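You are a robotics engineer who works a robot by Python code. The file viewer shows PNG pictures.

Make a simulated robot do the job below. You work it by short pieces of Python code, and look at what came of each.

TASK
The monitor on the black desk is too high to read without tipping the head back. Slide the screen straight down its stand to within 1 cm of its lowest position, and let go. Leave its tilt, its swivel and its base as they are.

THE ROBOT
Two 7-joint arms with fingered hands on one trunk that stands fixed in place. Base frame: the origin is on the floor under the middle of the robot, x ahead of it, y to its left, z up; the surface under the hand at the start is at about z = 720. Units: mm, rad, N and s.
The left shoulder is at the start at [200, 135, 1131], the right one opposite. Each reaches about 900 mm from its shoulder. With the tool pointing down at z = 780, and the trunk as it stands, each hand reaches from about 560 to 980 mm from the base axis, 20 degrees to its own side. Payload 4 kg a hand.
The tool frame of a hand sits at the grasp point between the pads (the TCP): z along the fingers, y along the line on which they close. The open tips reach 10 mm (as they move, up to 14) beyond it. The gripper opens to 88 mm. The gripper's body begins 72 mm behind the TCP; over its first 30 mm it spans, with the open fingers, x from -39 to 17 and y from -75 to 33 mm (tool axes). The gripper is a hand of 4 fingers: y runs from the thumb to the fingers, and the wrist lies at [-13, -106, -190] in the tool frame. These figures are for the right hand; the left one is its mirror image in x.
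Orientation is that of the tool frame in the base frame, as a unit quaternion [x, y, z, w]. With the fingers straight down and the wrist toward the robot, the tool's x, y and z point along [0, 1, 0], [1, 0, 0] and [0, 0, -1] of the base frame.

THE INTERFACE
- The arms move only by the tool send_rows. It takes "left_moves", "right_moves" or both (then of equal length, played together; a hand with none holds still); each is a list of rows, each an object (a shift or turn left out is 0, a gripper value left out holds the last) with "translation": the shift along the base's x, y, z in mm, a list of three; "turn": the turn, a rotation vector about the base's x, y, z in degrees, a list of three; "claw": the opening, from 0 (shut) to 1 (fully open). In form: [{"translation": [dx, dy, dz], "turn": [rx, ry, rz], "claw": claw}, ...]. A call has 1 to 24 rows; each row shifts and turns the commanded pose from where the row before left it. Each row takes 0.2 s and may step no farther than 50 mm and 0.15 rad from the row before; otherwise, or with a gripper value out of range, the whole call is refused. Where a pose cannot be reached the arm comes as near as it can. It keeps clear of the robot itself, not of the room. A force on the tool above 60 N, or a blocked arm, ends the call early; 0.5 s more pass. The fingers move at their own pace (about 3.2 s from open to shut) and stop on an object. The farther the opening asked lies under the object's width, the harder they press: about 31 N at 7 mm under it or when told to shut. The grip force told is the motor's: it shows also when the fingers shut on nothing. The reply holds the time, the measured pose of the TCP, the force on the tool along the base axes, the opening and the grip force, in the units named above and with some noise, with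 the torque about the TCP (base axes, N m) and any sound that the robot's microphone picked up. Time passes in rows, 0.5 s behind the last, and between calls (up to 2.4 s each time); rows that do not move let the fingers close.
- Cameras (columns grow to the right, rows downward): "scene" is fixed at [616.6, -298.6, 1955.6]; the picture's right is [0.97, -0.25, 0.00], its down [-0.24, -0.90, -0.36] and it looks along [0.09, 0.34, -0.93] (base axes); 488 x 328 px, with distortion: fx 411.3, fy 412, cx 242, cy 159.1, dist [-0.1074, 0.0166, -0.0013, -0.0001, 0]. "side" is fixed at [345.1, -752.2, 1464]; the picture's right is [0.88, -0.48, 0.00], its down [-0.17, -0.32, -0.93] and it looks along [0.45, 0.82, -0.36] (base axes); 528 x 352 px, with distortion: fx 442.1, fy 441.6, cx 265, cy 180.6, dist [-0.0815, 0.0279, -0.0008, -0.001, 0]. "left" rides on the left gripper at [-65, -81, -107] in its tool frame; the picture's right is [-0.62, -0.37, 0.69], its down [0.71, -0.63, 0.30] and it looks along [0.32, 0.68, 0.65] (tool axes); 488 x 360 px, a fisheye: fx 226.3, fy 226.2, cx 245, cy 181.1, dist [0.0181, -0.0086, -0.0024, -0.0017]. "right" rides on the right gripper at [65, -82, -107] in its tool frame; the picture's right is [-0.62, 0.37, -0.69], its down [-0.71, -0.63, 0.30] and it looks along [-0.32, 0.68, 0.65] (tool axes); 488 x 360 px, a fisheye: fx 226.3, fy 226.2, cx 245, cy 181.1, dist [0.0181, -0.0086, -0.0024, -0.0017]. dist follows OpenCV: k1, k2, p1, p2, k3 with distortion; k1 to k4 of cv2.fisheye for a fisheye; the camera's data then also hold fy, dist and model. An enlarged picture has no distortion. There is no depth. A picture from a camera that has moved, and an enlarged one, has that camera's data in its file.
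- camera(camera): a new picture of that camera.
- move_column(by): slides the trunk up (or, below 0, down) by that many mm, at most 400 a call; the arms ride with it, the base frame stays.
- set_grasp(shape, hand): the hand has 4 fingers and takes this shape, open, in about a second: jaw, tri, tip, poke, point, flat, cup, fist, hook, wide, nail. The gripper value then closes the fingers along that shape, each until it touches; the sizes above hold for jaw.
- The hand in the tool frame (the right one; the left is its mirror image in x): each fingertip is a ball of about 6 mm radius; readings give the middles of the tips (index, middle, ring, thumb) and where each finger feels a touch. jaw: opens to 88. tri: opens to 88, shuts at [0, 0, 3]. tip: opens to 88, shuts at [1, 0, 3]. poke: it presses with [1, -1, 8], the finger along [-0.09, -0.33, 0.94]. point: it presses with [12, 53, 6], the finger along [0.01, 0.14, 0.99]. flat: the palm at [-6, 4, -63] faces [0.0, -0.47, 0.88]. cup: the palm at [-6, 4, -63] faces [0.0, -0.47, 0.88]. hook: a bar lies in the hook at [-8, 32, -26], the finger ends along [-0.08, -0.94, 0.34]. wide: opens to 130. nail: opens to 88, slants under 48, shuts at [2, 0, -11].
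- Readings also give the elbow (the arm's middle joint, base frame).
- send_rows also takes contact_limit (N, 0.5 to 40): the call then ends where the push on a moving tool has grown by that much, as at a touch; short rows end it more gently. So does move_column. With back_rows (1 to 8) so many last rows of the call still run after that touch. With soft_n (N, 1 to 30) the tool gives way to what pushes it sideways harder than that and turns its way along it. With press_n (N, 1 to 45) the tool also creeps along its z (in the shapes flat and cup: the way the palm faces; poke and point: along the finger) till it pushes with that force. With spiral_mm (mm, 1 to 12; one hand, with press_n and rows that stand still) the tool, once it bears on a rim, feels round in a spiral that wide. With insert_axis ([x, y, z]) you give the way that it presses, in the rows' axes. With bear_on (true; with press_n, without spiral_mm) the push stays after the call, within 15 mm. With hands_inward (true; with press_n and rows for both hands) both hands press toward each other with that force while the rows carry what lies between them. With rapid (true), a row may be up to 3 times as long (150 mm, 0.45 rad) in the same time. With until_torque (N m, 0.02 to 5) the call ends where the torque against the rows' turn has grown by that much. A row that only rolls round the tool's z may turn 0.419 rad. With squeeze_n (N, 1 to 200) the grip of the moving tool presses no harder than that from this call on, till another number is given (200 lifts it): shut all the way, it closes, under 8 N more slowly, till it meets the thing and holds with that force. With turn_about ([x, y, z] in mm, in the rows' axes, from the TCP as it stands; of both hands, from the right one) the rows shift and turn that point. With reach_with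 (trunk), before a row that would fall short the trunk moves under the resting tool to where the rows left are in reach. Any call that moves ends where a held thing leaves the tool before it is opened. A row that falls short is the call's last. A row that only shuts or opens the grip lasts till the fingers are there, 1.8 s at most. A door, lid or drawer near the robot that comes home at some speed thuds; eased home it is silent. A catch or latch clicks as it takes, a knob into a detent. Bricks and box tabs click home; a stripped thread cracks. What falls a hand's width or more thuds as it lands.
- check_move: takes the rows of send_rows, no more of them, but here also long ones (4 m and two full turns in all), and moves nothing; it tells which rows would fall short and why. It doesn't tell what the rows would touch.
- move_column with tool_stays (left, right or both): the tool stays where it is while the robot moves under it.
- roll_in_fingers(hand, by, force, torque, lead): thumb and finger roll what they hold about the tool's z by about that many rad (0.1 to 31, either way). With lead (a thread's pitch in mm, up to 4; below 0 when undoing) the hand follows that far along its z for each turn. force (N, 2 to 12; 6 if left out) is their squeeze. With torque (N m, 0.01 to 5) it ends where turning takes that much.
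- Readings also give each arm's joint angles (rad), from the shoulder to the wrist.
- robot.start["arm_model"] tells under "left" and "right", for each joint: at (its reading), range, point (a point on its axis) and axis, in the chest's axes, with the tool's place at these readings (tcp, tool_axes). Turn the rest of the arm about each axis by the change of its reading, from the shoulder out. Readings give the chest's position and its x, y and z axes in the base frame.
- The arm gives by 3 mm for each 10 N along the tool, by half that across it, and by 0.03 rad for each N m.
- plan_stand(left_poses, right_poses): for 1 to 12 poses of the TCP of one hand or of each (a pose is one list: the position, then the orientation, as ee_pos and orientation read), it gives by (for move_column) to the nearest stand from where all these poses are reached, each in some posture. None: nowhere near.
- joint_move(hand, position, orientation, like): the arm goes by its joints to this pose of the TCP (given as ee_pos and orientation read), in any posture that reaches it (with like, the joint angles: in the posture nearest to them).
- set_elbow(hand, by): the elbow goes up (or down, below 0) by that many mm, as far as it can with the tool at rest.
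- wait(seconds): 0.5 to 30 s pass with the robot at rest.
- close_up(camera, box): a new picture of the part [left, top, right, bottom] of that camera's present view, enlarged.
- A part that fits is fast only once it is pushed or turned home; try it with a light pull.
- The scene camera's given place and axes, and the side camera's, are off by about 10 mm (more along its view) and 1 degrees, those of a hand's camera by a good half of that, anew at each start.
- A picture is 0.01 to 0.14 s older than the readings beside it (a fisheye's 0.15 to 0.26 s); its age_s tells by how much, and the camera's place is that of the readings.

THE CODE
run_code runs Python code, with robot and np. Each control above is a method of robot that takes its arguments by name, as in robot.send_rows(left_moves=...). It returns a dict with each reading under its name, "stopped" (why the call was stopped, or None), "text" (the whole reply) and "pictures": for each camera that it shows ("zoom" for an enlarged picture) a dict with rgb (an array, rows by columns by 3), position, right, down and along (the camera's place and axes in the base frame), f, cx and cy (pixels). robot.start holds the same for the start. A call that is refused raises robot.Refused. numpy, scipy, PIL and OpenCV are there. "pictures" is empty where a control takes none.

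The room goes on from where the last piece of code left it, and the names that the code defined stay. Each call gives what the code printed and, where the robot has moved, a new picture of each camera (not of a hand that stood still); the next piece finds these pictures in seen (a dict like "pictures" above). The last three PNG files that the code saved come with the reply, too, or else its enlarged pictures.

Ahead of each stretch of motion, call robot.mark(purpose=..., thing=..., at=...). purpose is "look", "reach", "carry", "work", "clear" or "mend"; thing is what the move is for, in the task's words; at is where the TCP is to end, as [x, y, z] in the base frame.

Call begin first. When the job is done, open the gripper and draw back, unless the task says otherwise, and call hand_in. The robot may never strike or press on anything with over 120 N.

Request:
begin()

```text
The code runs in /workdir/runs/start0.
clock: 0.0
left_ee_pos: [492.0, 139.5, 1266.2]
left_orientation: [0.707, 0.708, 0.0, 0.001]
left_contact_force: [-0.1, -0.3, 0.2]
left_wrist_torque: [0.02, -0.02, -0.04]
left_opening: 87.8
left_gripper_force: 0.0
left_shape: jaw
left_fingertips: [[-5.4, 49.1, 1.4], [9.2, 49.4, 3.7], [23.0, 49.0, 0.1], [-0.9, -50.1, 0.1]]
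left_joint angles: [0.04, -0.49, -0.03, 2.208, 0.04, 0.78, -0.091]
left_elbow: [58.2, 130.3, 1468.0]
right_ee_pos: [481.9, -265.5, 1249.5]
right_orientation: [0.706, 0.708, 0.001, 0.0]
right_contact_force: [0.4, -0.3, -0.3]
right_wrist_torque: [-0.03, 0.0, 0.01]
right_opening: 87.7
right_gripper_force: 0.0
right_shape: jaw
right_fingertips: [[5.7, 49.1, 2.0], [-9.2, 49.5, 3.1], [-23.3, 49.7, -0.5], [-0.5, -49.8, 1.0]]
right_joint angles: [-0.091, -0.45, -0.517, 2.18, 0.072, 0.764, -0.487]
right_elbow: [76.2, -166.2, 1471.3]
trunk travel left (down, up): [-586.0, 184.0]
chest position: [200.1, -0.2, 1131.4]
chest axes: [[1.0, 0.0002, -0.0008], [-0.0002, 1.0, 0.0001], [0.0008, -0.0001, 1.0]]
at 0 s; pictures: scene, right, left, side
```

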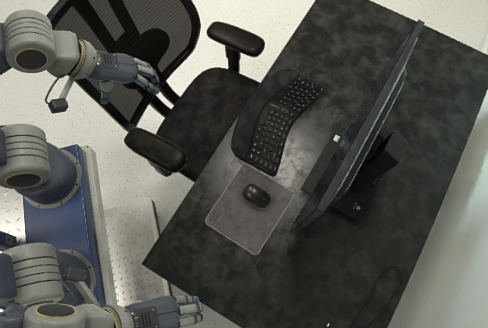

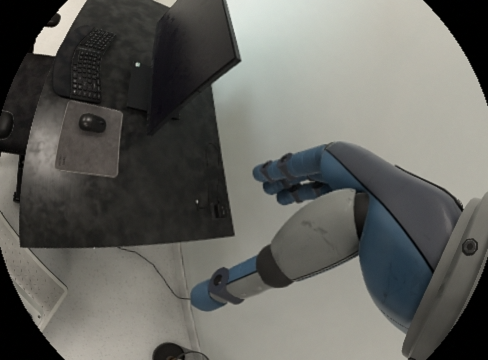

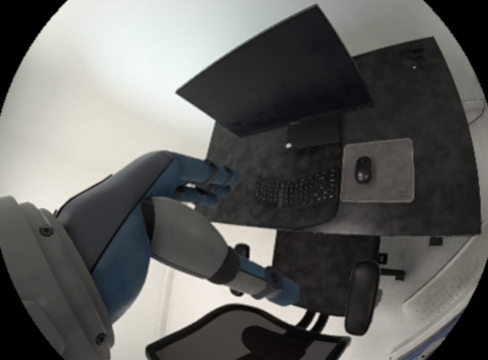

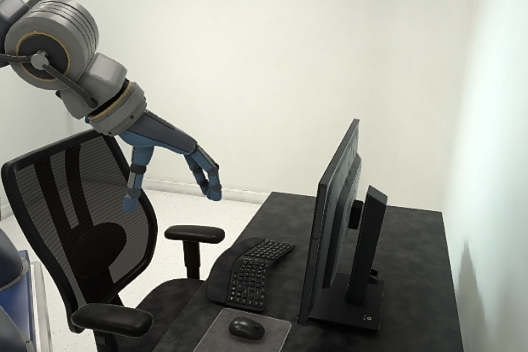

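```python
from PIL import Image
import json
def save(p,name,scale=1):
    im=Image.fromarray(np.asarray(p['rgb']).astype(np.uint8))
    if scale!=1: im=im.resize((int(im.width*scale),int(im.height*scale)),Image.LANCZOS)
    im.save(name)
S=robot.start
print(S.keys())
for k,p in S['pictures'].items():
    print(k,{a:(b if a!='rgb' else np.shape(b)) for a,b in p.items()})
print(S['arm_model'])
z1=robot.close_up(camera='side',box=[270,100,430,345])
z2=robot.close_up(camera='scene',box=[270,5,450,245])
for z in (z1,z2):
    print({a:(b if a!='rgb' else np.shape(b)) for a,b in z['pictures']['zoom'].items()})
```

```text
dict_keys(['stopped', 'text', 'clock', 'left_ee_pos', 'left_orientation', 'left_contact_force', 'left_wrist_torque', 'left_opening', 'left_gripper_force', 'left_shape', 'left_fingertips', 'left_joint angles', 'left_elbow', 'right_ee_pos', 'right_orientation', 'right_contact_force', 'right_wrist_torque', 'right_opening', 'right_gripper_force', 'right_shape', 'right_fingertips', 'right_joint angles', 'right_elbow', 'trunk travel left (down, up)', 'chest position', 'chest axes', 'pictures', 'arm_model'])
scene {'position': array([ 616.6, -298.6, 1955.6]), 'right': array([ 0.967 , -0.2548,  0.    ]), 'down': array([-0.2381, -0.9036, -0.3562]), 'along': array([ 0.0908,  0.3445, -0.9344]), 'f': 411.3, 'cx': 242.0, 'cy': 159.1, 'fy': 412.0, 'dist': array([-1.074e-01,  1.660e-02, -1.300e-03, -1.000e-04,  0.000e+00]), 'model': 'radial', 'age_s': 0.089, 'rgb': (328, 488, 3)}
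right {'position': array([ 400.6, -201.2, 1355.5]), 'right': array([ 0.3673, -0.6198,  0.6935]), 'down': array([-0.6288, -0.7149, -0.3058]), 'along': array([ 0.6853, -0.3238, -0.6523]), 'f': 226.3, 'cx': 245.0, 'cy': 181.1, 'fy': 226.2, 'dist': array([ 0.0181, -0.0086, -0.0024, -0.0017]), 'model': 'fisheye', 'age_s': 0.219, 'rgb': (360, 488, 3)}
left {'position': array([ 409.7,   74. , 1373.4]), 'right': array([-0.3679, -0.6197, -0.6933]), 'down': array([-0.6313,  0.7139, -0.3031]), 'along': array([ 0.6827,  0.326 , -0.6538]), 'f': 226.3, 'cx': 245.0, 'cy': 181.1, 'fy': 226.2, 'dist': array([ 0.0181, -0.0086, -0.0024, -0.0017]), 'model': 'fisheye', 'age_s': 0.19, 'rgb': (360, 488, 3)}
side {'position': array([ 345.1, -752.2, 1464. ]), 'right': array([ 0.8784, -0.4779,  0.    ]), 'down': array([-0.1716, -0.3154, -0.9333]), 'along': array([ 0.446 ,  0.8199, -0.359 ]), 'f': 442.1, 'cx': 265.0, 'cy': 180.6, 'fy': 441.6, 'dist': array([-0.0815,  0.0279, -0.0008, -0.001 ,  0.    ]), 'model': 'radial', 'age_s': 0.072, 'rgb': (352, 528, 3)}
{'left': {'at': [0.03997, -0.49026, -0.02985, 2.20749, 0.04049, 0.77999, -0.09023], 'range': [[-2.16421, 2.16421], [-1.46608, 2.05949], [-2.56563, 2.56563], [0.03491, 2.56563], [-2.86234, 2.86234], [-2.00713, 2.00713], [-3.00197, 3.00197]], 'point': [[-0.8, 135.1, -149.6], [-0.9, 135.1, 0.4], [-51.8, 133.1, 95.8], [-138.1, 130.8, 335.7], [-31.8, 138.1, 357.4], [182.8, 151.9, 325.8], [224.9, 151.9, 270.0]], 'axis': [[-0.0008, 0.0001, 1.0], [-0.0399, 0.9992, -0.0001], [0.4711, 0.0187, -0.8819], [-0.0663, 0.9977, -0.0142], [-0.9873, -0.0635, 0.1454], [-0.0721, 0.9959, -0.0543], [-0.6025, -0.0001, 0.7981]], 'slides': [False, False, False, False, False, False, False], 'tcp': [288.8, 139.4, 136.1], 'tool_axes': [[-0.0002, 1.0, -0.0001], [1.0, 0.0002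, 0.0008], [0.0008, -0.0001, -1.0]]}, 'right': {'at': [-0.09076, -0.44977, -0.51662, 2.18027, 0.07191, 0.76445, -0.48695], 'range': [[-2.16421, 2.16421], [-1.46608, 2.05949], [-2.56563, 2.56563], [0.03491, 2.56563], [-2.86234, 2.86234], [-2.00713, 2.00713], [-3.00197, 3.00197]], 'point': [[-0.8, -134.9, -149.6], [-0.9, -134.9, 0.4], [-47.8, -139.1, 97.8], [-126.7, -164.6, 338.9], [-27.8, -207.7, 353.3], [173.0, -277.9, 308.8], [215.3, -277.8, 253.0]], 'axis': [[0.0008, -0.0001, -1.0], [-0.0907, 0.9959, -0.0002], [-0.4336, -0.0393, 0.9002], [0.364, 0.9063, 0.2149], [0.9241, -0.3226, -0.2049], [0.3714, 0.8843, 0.283], [0.6047, 0.0009, -0.7964]], 'slides': [False, False, False, False, False, False, False], 'tcp': [279.6, -265.1, 119.3], 'tool_axes': [[-0.0014, 1.0, 0.0], [1.0, 0.0014, 0.0037], [0.0037, 0.0, -1.0]]}}
{'position': array([ 345.1, -752.2, 1464. ]), 'right': array([ 0.8784, -0.4779,  0.    ]), 'down': array([-0.1716, -0.3154, -0.9333]), 'along': array([ 0.446 ,  0.8199, -0.359 ]), 'f': 625.5, 'cx': 140.8, 'cy': 115.6, 'age_s': 0.072, 'rgb': (354, 528, 3)}
{'position': array([ 616.6, -298.6, 1955.6]), 'right': array([ 0.967 , -0.2548,  0.    ]), 'down': array([-0.2381, -0.9036, -0.3562]), 'along': array([ 0.0908,  0.3445, -0.9344]), 'f': 540.4, 'cx': 133.2, 'cy': 210.6, 'age_s': 0.089, 'rgb': (327, 488, 3)}
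at 0 s; pictures: 002_zoom.png, 003_zoom.png
```

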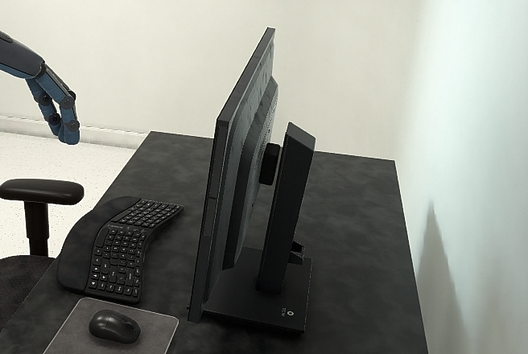

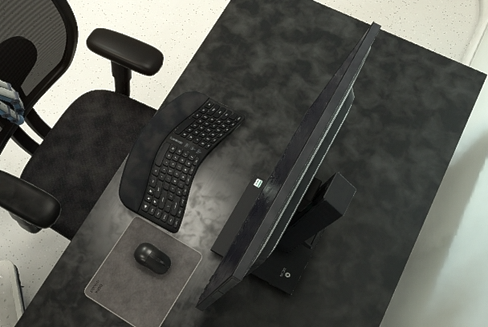

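```python
Z={}
def zoom(cam,box,name,scale=2):
    p=robot.close_up(camera=cam,box=box)['pictures']['zoom']
    Z[name]=p
    im=np.asarray(p['rgb']).astype(float)/255
    im=(im**0.6*255).astype(np.uint8)
    I=Image.fromarray(im); I=I.resize((I.width*scale,I.height*scale),Image.LANCZOS); I.save(name+'.png')
    print(name,{a:(b if a!='rgb' else np.shape(b)) for a,b in p.items() if a in('f','cx','cy','rgb','along')})
zoom('side',[290,110,410,190],'s_top')
zoom('side',[290,180,410,260],'s_mid')
zoom('side',[285,255,405,335],'s_low')
```

```text
s_top {'along': array([ 0.446 ,  0.8199, -0.359 ]), 'f': 1918.3, 'cx': -108.5, 'cy': 311.4, 'rgb': (354, 528, 3)}
s_mid {'along': array([ 0.446 ,  0.8199, -0.359 ]), 'f': 1915.5, 'cx': -108.4, 'cy': 3.8, 'rgb': (354, 528, 3)}
s_low {'along': array([ 0.446 ,  0.8199, -0.359 ]), 'f': 1890.1, 'cx': -84.2, 'cy': -319.5, 'rgb': (354, 528, 3)}
at 0 s; pictures: s_top.png, s_mid.png, s_low.png
```

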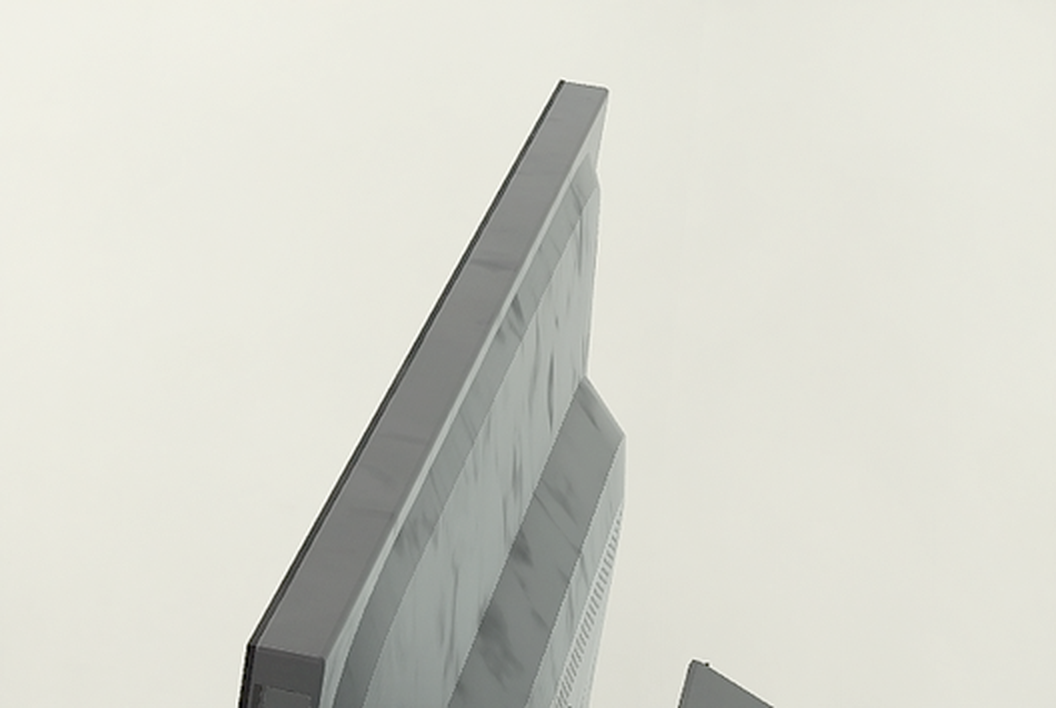

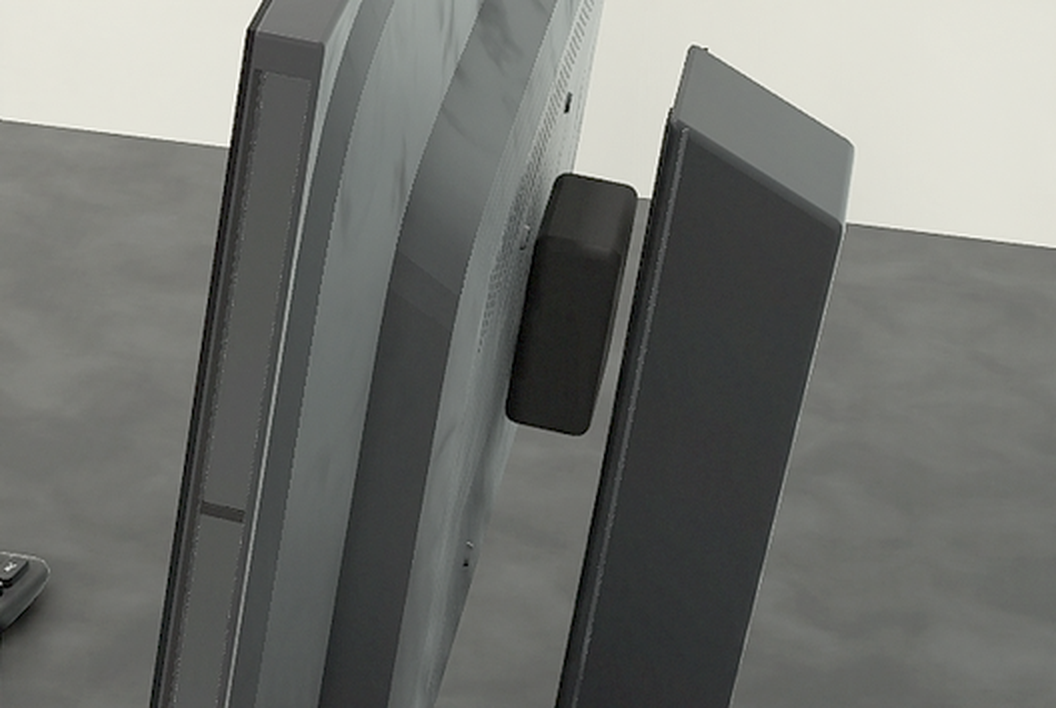

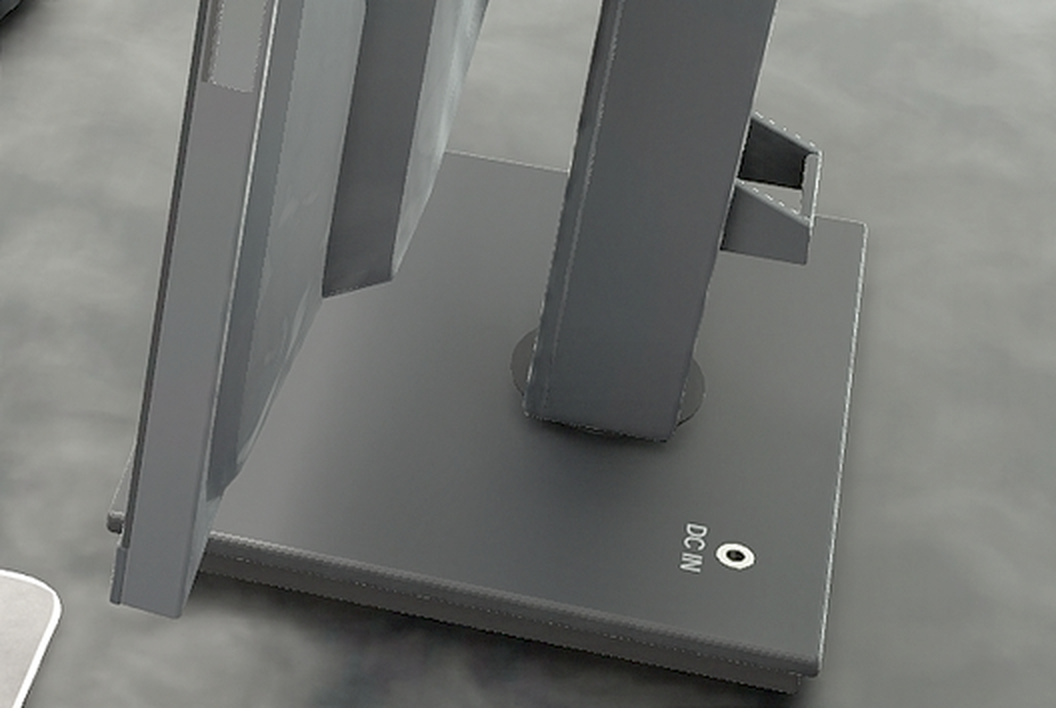

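```python
zoom('scene',[350,10,470,90],'c_far')
zoom('scene',[270,160,390,240],'c_near')
zoom('scene',[300,100,420,180],'c_mid')
```

```text
c_far {'along': array([ 0.0908,  0.3445, -0.9344]), 'f': 1541.9, 'cx': -409.2, 'cy': 586.4, 'rgb': (327, 488, 3)}
c_near {'along': array([ 0.0908,  0.3445, -0.9344]), 'f': 1633.3, 'cx': -111.2, 'cy': -1.7, 'rgb': (327, 488, 3)}
c_mid {'along': array([ 0.0908,  0.3445, -0.9344]), 'f': 1620.4, 'cx': -229.3, 'cy': 240.0, 'rgb': (327, 488, 3)}
at 0 s; pictures: c_far.png, c_near.png, c_mid.png
```

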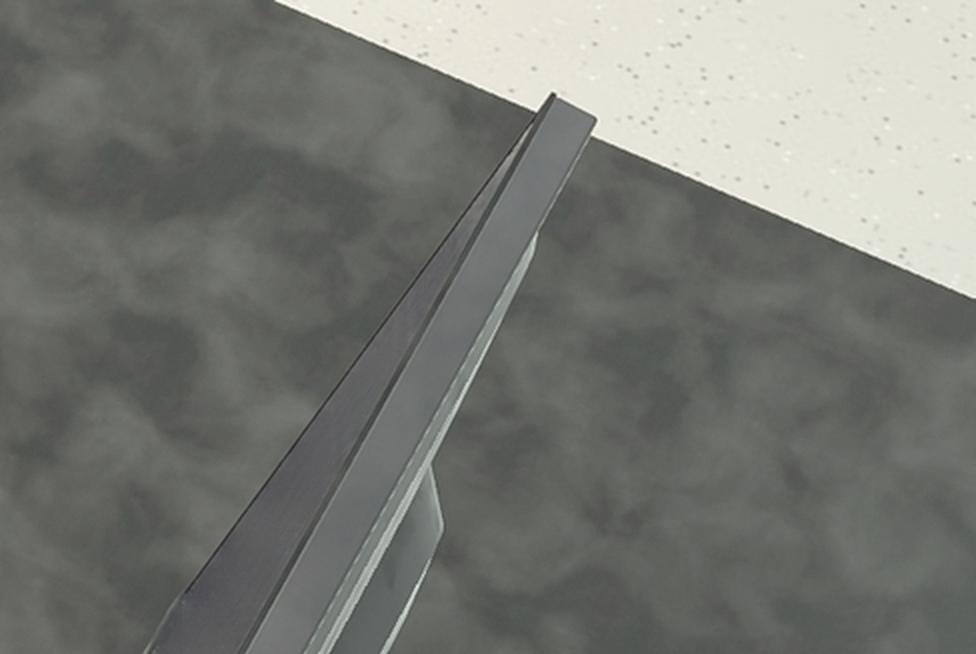

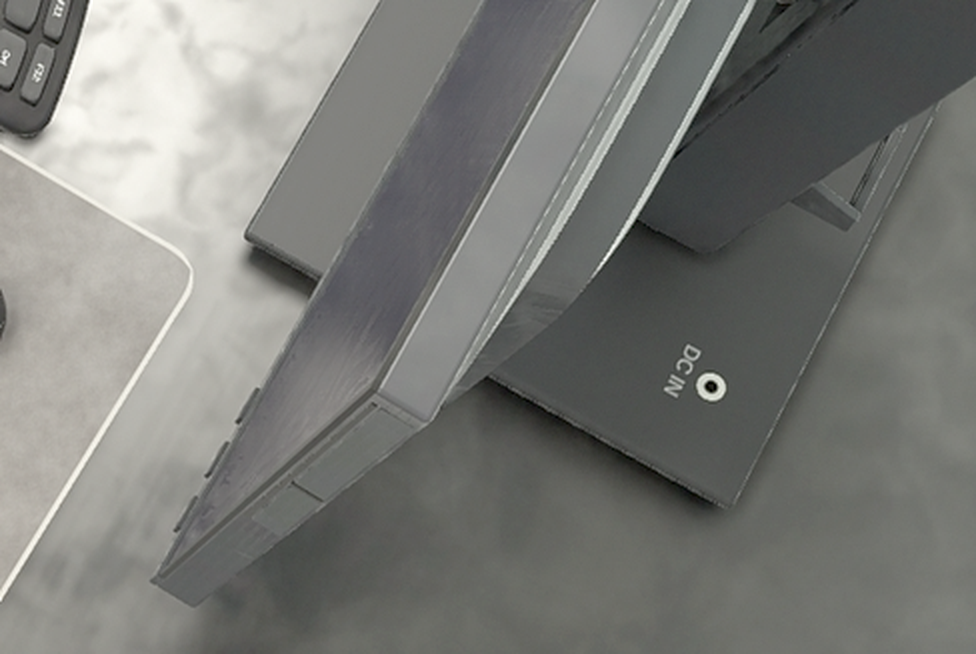

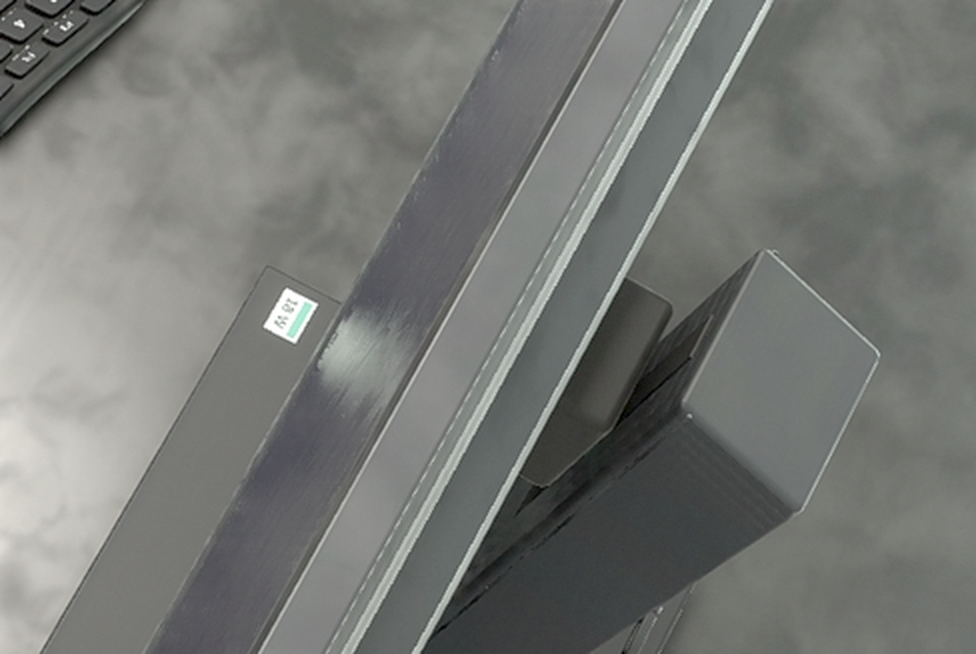

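```python
zoom('left',[165,0,395,165],'l_mon')
zoom('right',[100,0,280,140],'r_mon')
```

```text
l_mon {'along': array([ 0.6827,  0.326 , -0.6538]), 'f': 314.5, 'cx': 150.2, 'cy': 459.1, 'rgb': (488, 488, 3)}
r_mon {'along': array([ 0.6853, -0.3238, -0.6523]), 'f': 400.8, 'cx': 408.1, 'cy': 535.8, 'rgb': (488, 488, 3)}
at 0 s; pictures: l_mon.png, r_mon.png
```

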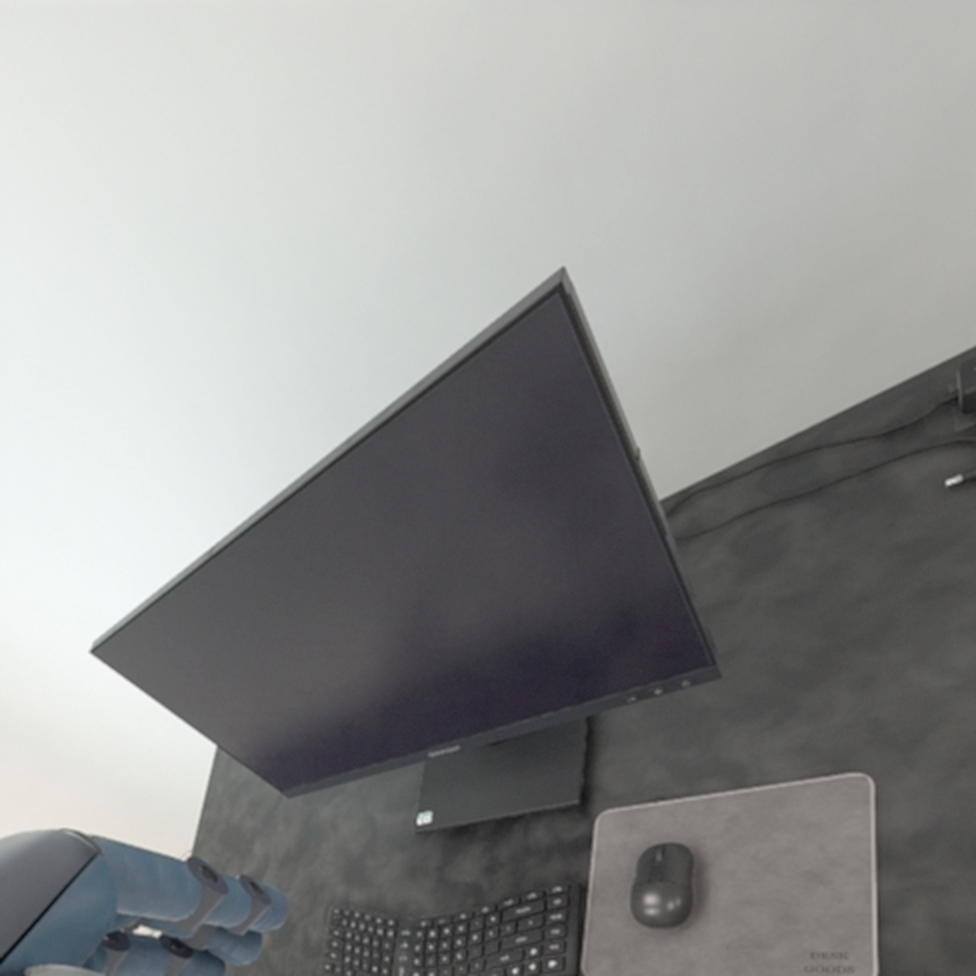

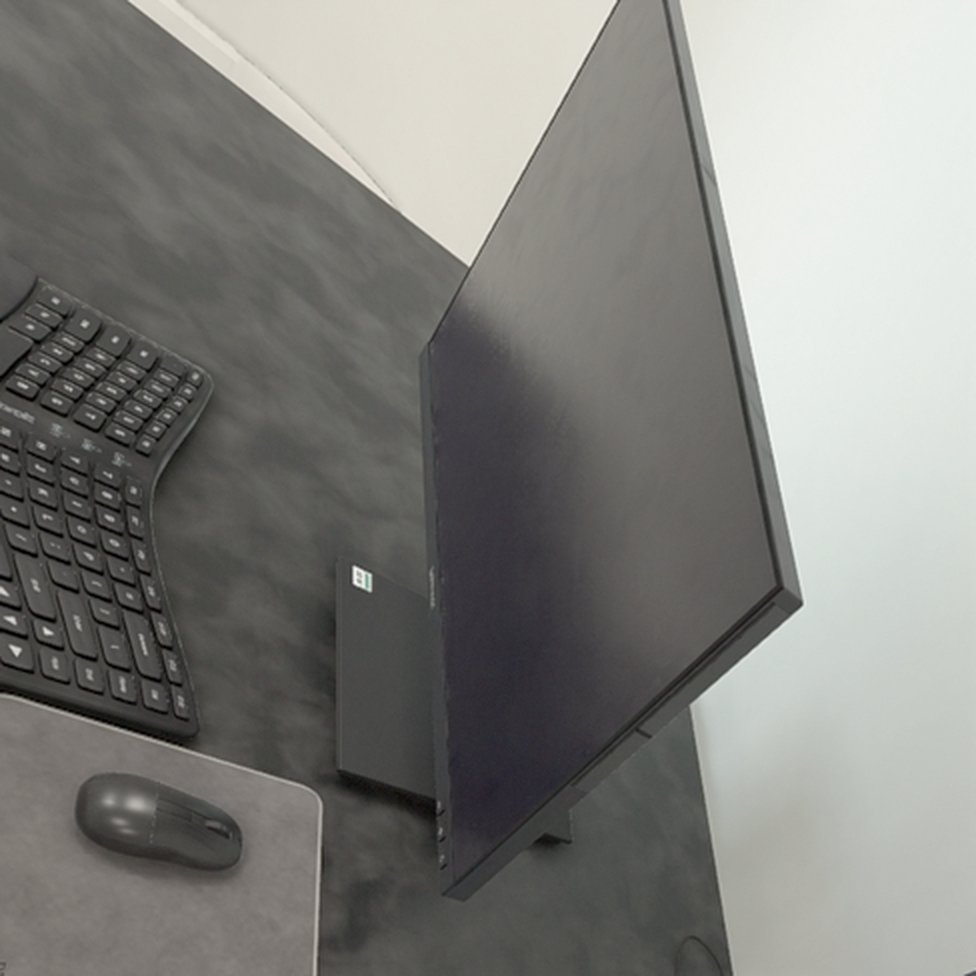

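```python
def ray(name,X,Y,scale=2):
    p=Z[name]; u=(X+0.5)/scale-0.5; v=(Y+0.5)/scale-0.5
    d=p['along']+p['right']*(u-p['cx'])/p['f']+p['down']*(v-p['cy'])/p['f']
    return np.array(p['position'],float),d/np.linalg.norm(d)
def tri(obs):
    A=np.zeros((3,3));b=np.zeros(3);rs=[ray(*o) for o in obs]
    for o,d in rs:
        M=np.eye(3)-np.outer(d,d);A+=M;b+=M@o
    x=np.linalg.solve(A,b)
    return x,[round(float(np.linalg.norm(np.cross(x-o,d))),1) for o,d in rs]
OBS={
'TRf':[('s_top',248,644),('c_near',375,391),('l_mon',562,281),('r_mon',783,587)],
'TRb':[('s_top',325,659),('c_near',430,423),('r_mon',803,603)],
'TLf':[('s_top',560,80),('c_far',553,93),('l_mon',90,652)],
'TLb':[('s_top',608,89),('c_far',597,120)],
'BRf':[('s_low',111,602),('c_near',151,580),('l_mon',721,677),('r_mon',443,895)],
'BLf':[('l_mon',288,798),('r_mon',420,356),('c_far',182,595)],
'baseFR':[('s_low',108,515),('c_near',245,237),('l_mon',580,802),('r_mon',337,769)],
'baseFL':[('c_mid',267,266),('l_mon',416,829),('r_mon',339,557)],
'baseBR':[('s_low',820,662),('c_near',735,503),('r_mon',572,838)],
'dc':[('s_low',735,555),('c_near',711,386)],
'sticker':[('c_mid',291,316),('l_mon',425,818),('r_mon',362,578)],
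'colFR':[('s_mid',680,122),('c_mid',685,412)],
'colFL':[('s_mid',695,46),('c_mid',765,251)],
'colBR':[('s_mid',842,225),('c_mid',800,513)],
'colBL':[('s_mid',853,146),('c_mid',880,353)],
}
P={}
for k,o in OBS.items():
    P[k],r=tri(o);print(k,P[k].round(1),r)
print(np.linalg.norm(P['TRf']-P['TLf']),np.linalg.norm(P['TRf']-P['BRf']))
```

```text
TRf [ 799.5 -144.2 1167. ] [11.2, 9.8, 4.4, 5.8]
TRb [ 810.3 -155.8 1168. ] [10.3, 9.1, 4.9]
TLf [1197.8  243.1 1164.1] [10.5, 11.0, 5.4]
TLb [1203.   224.5 1170.1] [9.7, 9.7]
BRf [ 779.7 -122.8  835.9] [13.2, 15.1, 4.3, 8.8]
BLf [1213.5  274.2  801.2] [3.2, 2.5, 1.1]
baseFR [869.6  14.9 730.5] [14.6, 17.4, 6.4, 8.5]
baseFL [1060.7  179.5  696.3] [2.8, 4.2, 2.1]
baseBR [1016.8 -134.3  733.9] [15.3, 15.9, 9.4]
dc [1026.2  -86.   738.8] [14.4, 14.4]
sticker [1064.6  157.6  694.4] [1.2, 3.3, 2.5]
colFR [1028.7  -28.7 1061.9] [10.7, 10.7]
colFL [1072.3   14.8 1060.9] [10.9, 10.9]
colBR [1061.4  -60.5 1036.9] [11.1, 11.1]
colBL [1106.4  -17.3 1034.9] [11.3, 11.3]
555.5593944229016 332.3489244570018
at 0 s; pictures: none, as the robot has not moved
```

```python
zoom('side',[110,140,230,220],'s_hand')
zoom('scene',[85,45,185,115],'c_lhand')
zoom('scene',[125,265,215,328],'c_rhand')
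from scipy.spatial.transform import Rotation as R
def proj(p,x):
    d=np.asarray(x,float)-p['position']
    return np.array([p['cx']+p['f']*(d@p['right'])/(d@p['along']),p['cy']+p['f']*(d@p['down'])/(d@p['along'])])
TIPS={}
for h in('left','right'):
    Rm=R.from_quat(S[h+'_orientation'])
    TIPS[h]=Rm.apply(np.array(S[h+'_fingertips']))+np.array(S[h+'_ee_pos'])
    print(h,TIPS[h].round(1))
    for n in('s_hand','c_lhand','c_rhand'):
        print(n,[((proj(Z[n],t)+.5)*2-.5).round() for t in TIPS[h]])
```

```text
s_hand {'along': array([ 0.446 ,  0.8199, -0.359 ]), 'f': 1922.3, 'cx': 680.1, 'cy': 179.4, 'rgb': (354, 528, 3)}
c_lhand {'along': array([ 0.0908,  0.3445, -0.9344]), 'f': 1861.2, 'cx': 737.0, 'cy': 527.1, 'rgb': (327, 488, 3)}
c_rhand {'along': array([ 0.0908,  0.3445, -0.9344]), 'f': 2009.1, 'cx': 604.5, 'cy': -521.0, 'rgb': (327, 488, 3)}
left [[ 541.1  134.2 1264.9]
 [ 541.4  148.8 1262.6]
 [ 541.   162.6 1266.1]
 [ 441.9  138.5 1266. ]]
s_hand [array([ 269., -194.]), array([ 256., -196.]), array([ 239., -222.]), array([-190., -154.])]
c_lhand [array([608., 454.]), array([600., 402.]), array([583., 339.]), array([135., 540.])]
c_rhand [array([  275., -1690.]), array([  266., -1747.]), array([  247., -1814.]), array([ -236., -1597.])]
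right [[ 531.  -259.7 1247.6]
 [ 531.4 -274.6 1246.5]
 [ 531.7 -288.7 1250. ]
 [ 432.1 -266.1 1248.4]]
s_hand [array([870., 460.]), array([911., 501.]), array([950., 512.]), array([196., 605.])]
c_lhand [array([ 957., 2379.]), array([ 978., 2464.]), array([ 993., 2547.]), array([ 414., 2569.])]
c_rhand [array([651., 388.]), array([673., 480.]), array([690., 569.]), array([ 65., 593.])]
at 0 s; pictures: s_hand.png, c_lhand.png, c_rhand.png
```

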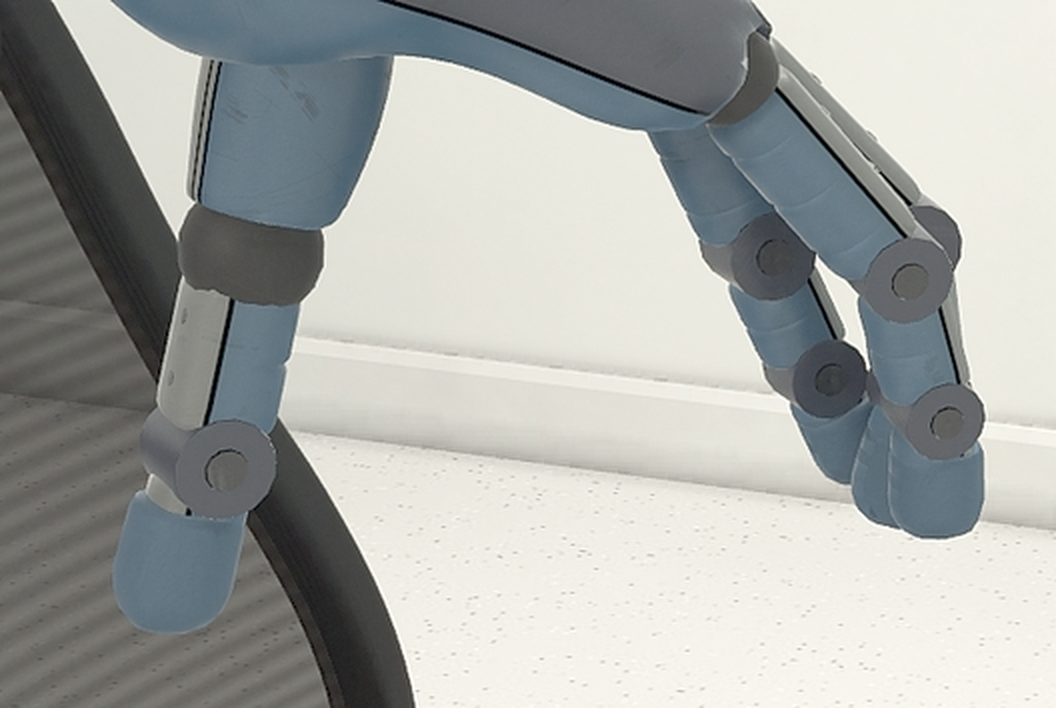

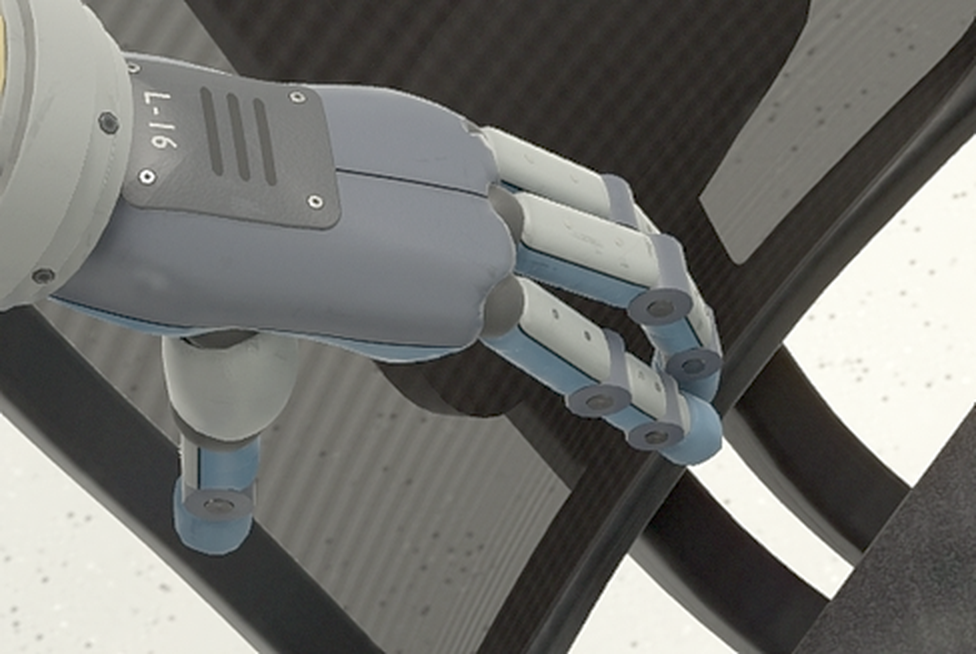

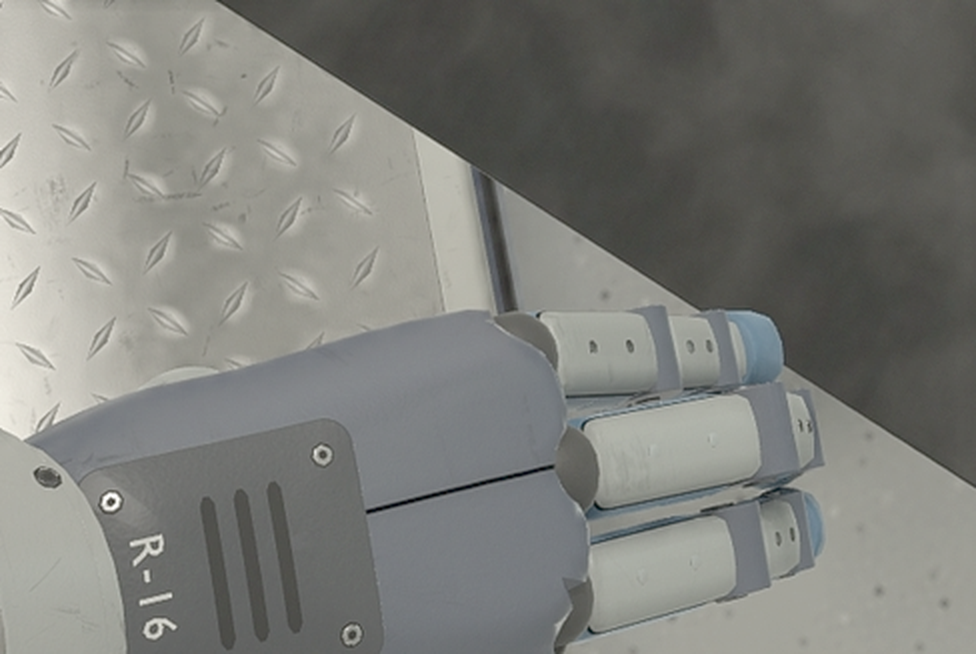

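```python
zoom('scene',[130,150,310,275],'c_pad')
zoom('right',[10,90,240,255],'r_pad')
zoom('left',[320,30,488,245],'l_pad')
```

```text
c_pad {'along': array([ 0.0908,  0.3445, -0.9344]), 'f': 1060.8, 'cx': 302.1, 'cy': 23.5, 'rgb': (327, 488, 3)}
r_pad {'along': array([ 0.6853, -0.3238, -0.6523]), 'f': 260.9, 'cx': 493.6, 'cy': 265.2, 'rgb': (488, 488, 3)}
l_pad {'along': array([ 0.6827,  0.326 , -0.6538]), 'f': 183.7, 'cx': 93.8, 'cy': 393.9, 'rgb': (488, 488, 3)}
at 0 s; pictures: c_pad.png, r_pad.png, l_pad.png
```

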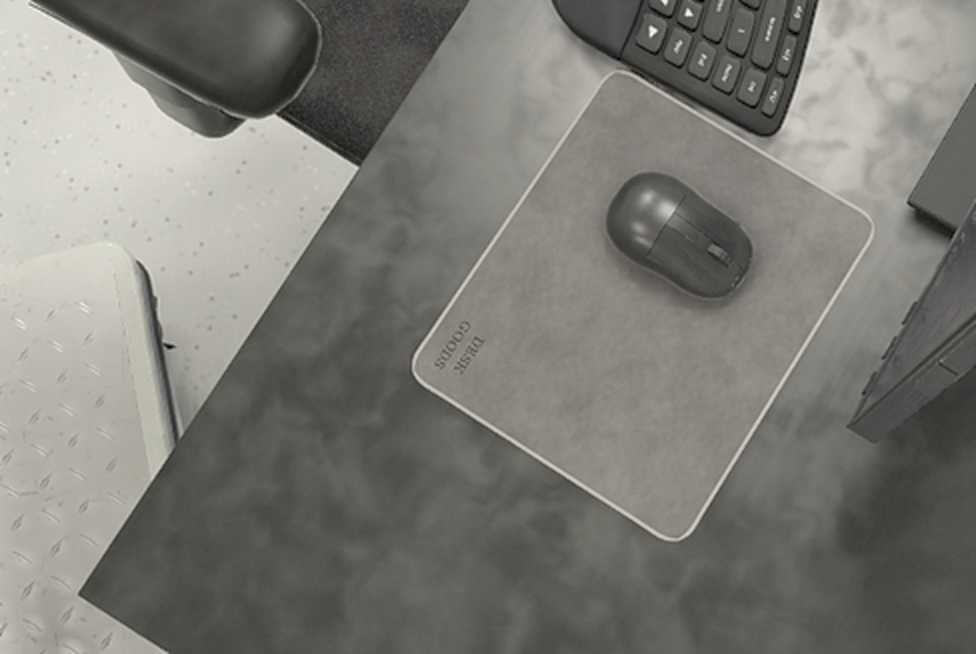

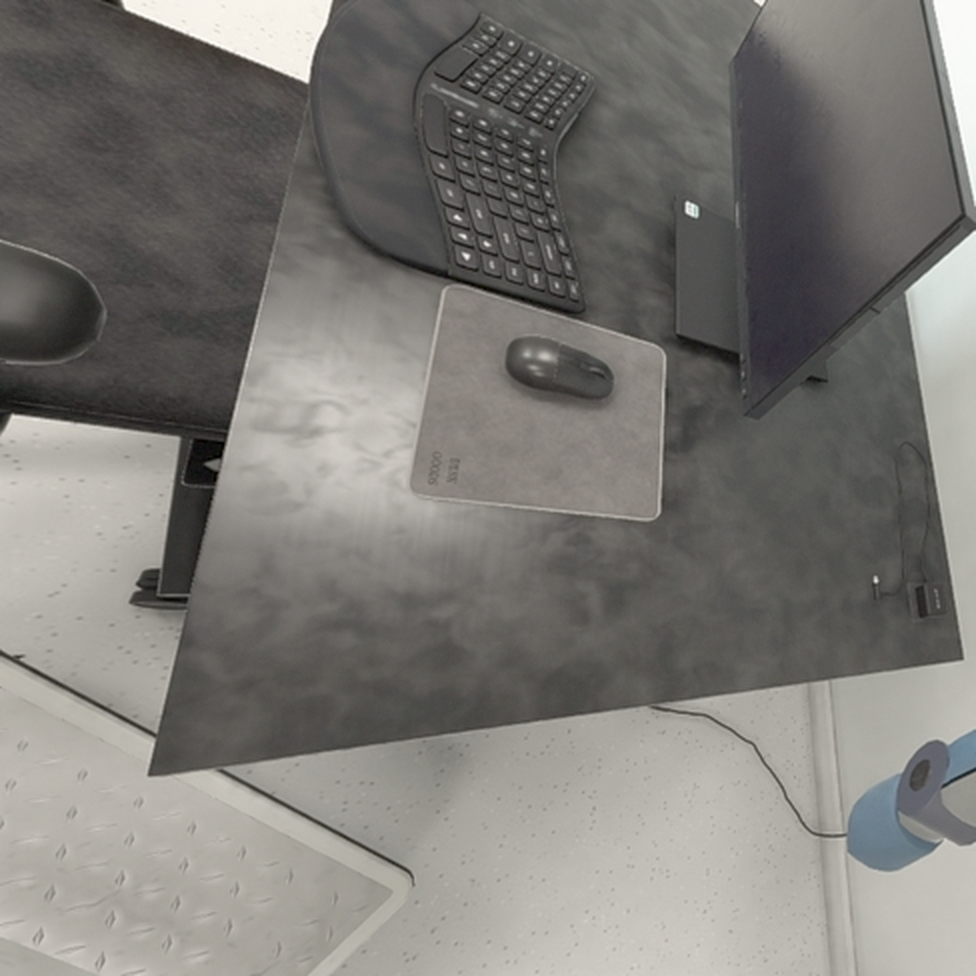

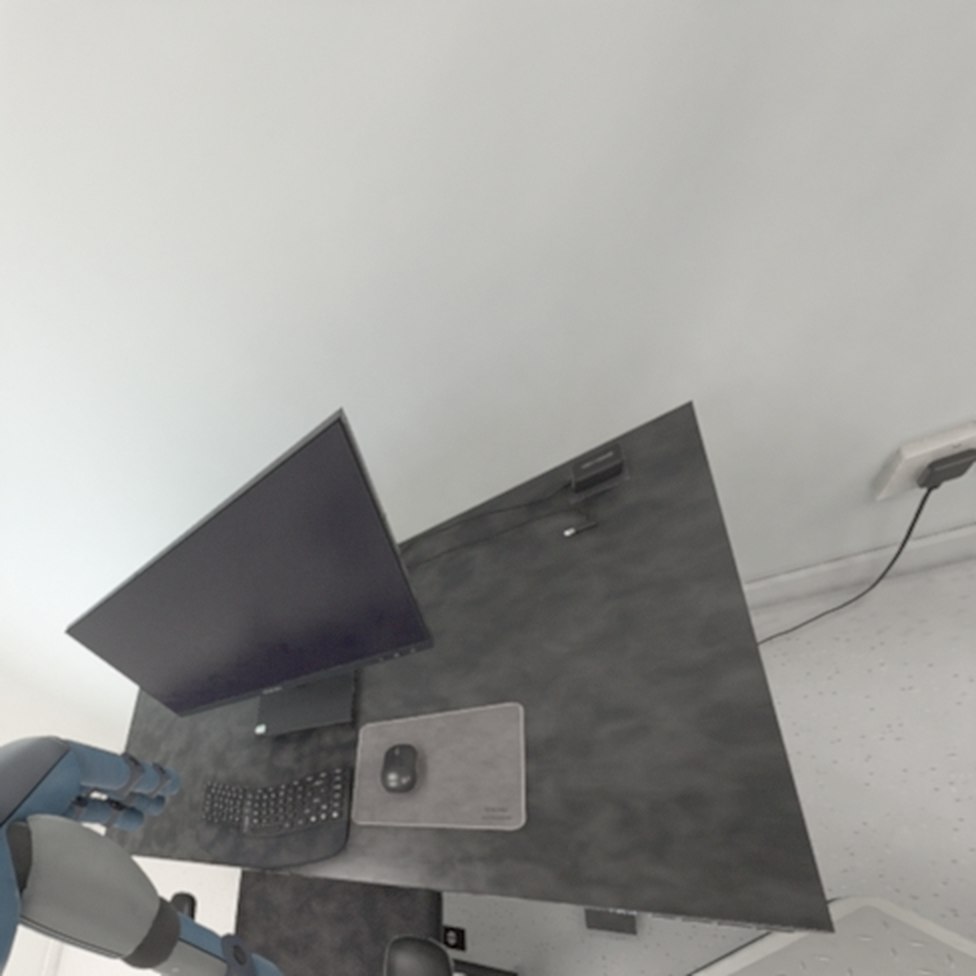

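```python
zoom('side',[195,230,315,345],'s_kb')
zoom('scene',[225,70,345,185],'c_kb')
zoom('right',[45,20,145,140],'r_kb')
```

```text
s_kb {'along': array([ 0.446 ,  0.8199, -0.359 ]), 'f': 1334.5, 'cx': 294.2, 'cy': -149.6, 'rgb': (354, 528, 3)}
c_kb {'along': array([ 0.0908,  0.3445, -0.9344]), 'f': 1161.5, 'cx': 120.9, 'cy': 253.7, 'rgb': (327, 488, 3)}
r_kb {'along': array([ 0.6853, -0.3238, -0.6523]), 'f': 250.5, 'cx': 536.9, 'cy': 536.9, 'rgb': (488, 488, 3)}
at 0 s; pictures: s_kb.png, c_kb.png, r_kb.png
```

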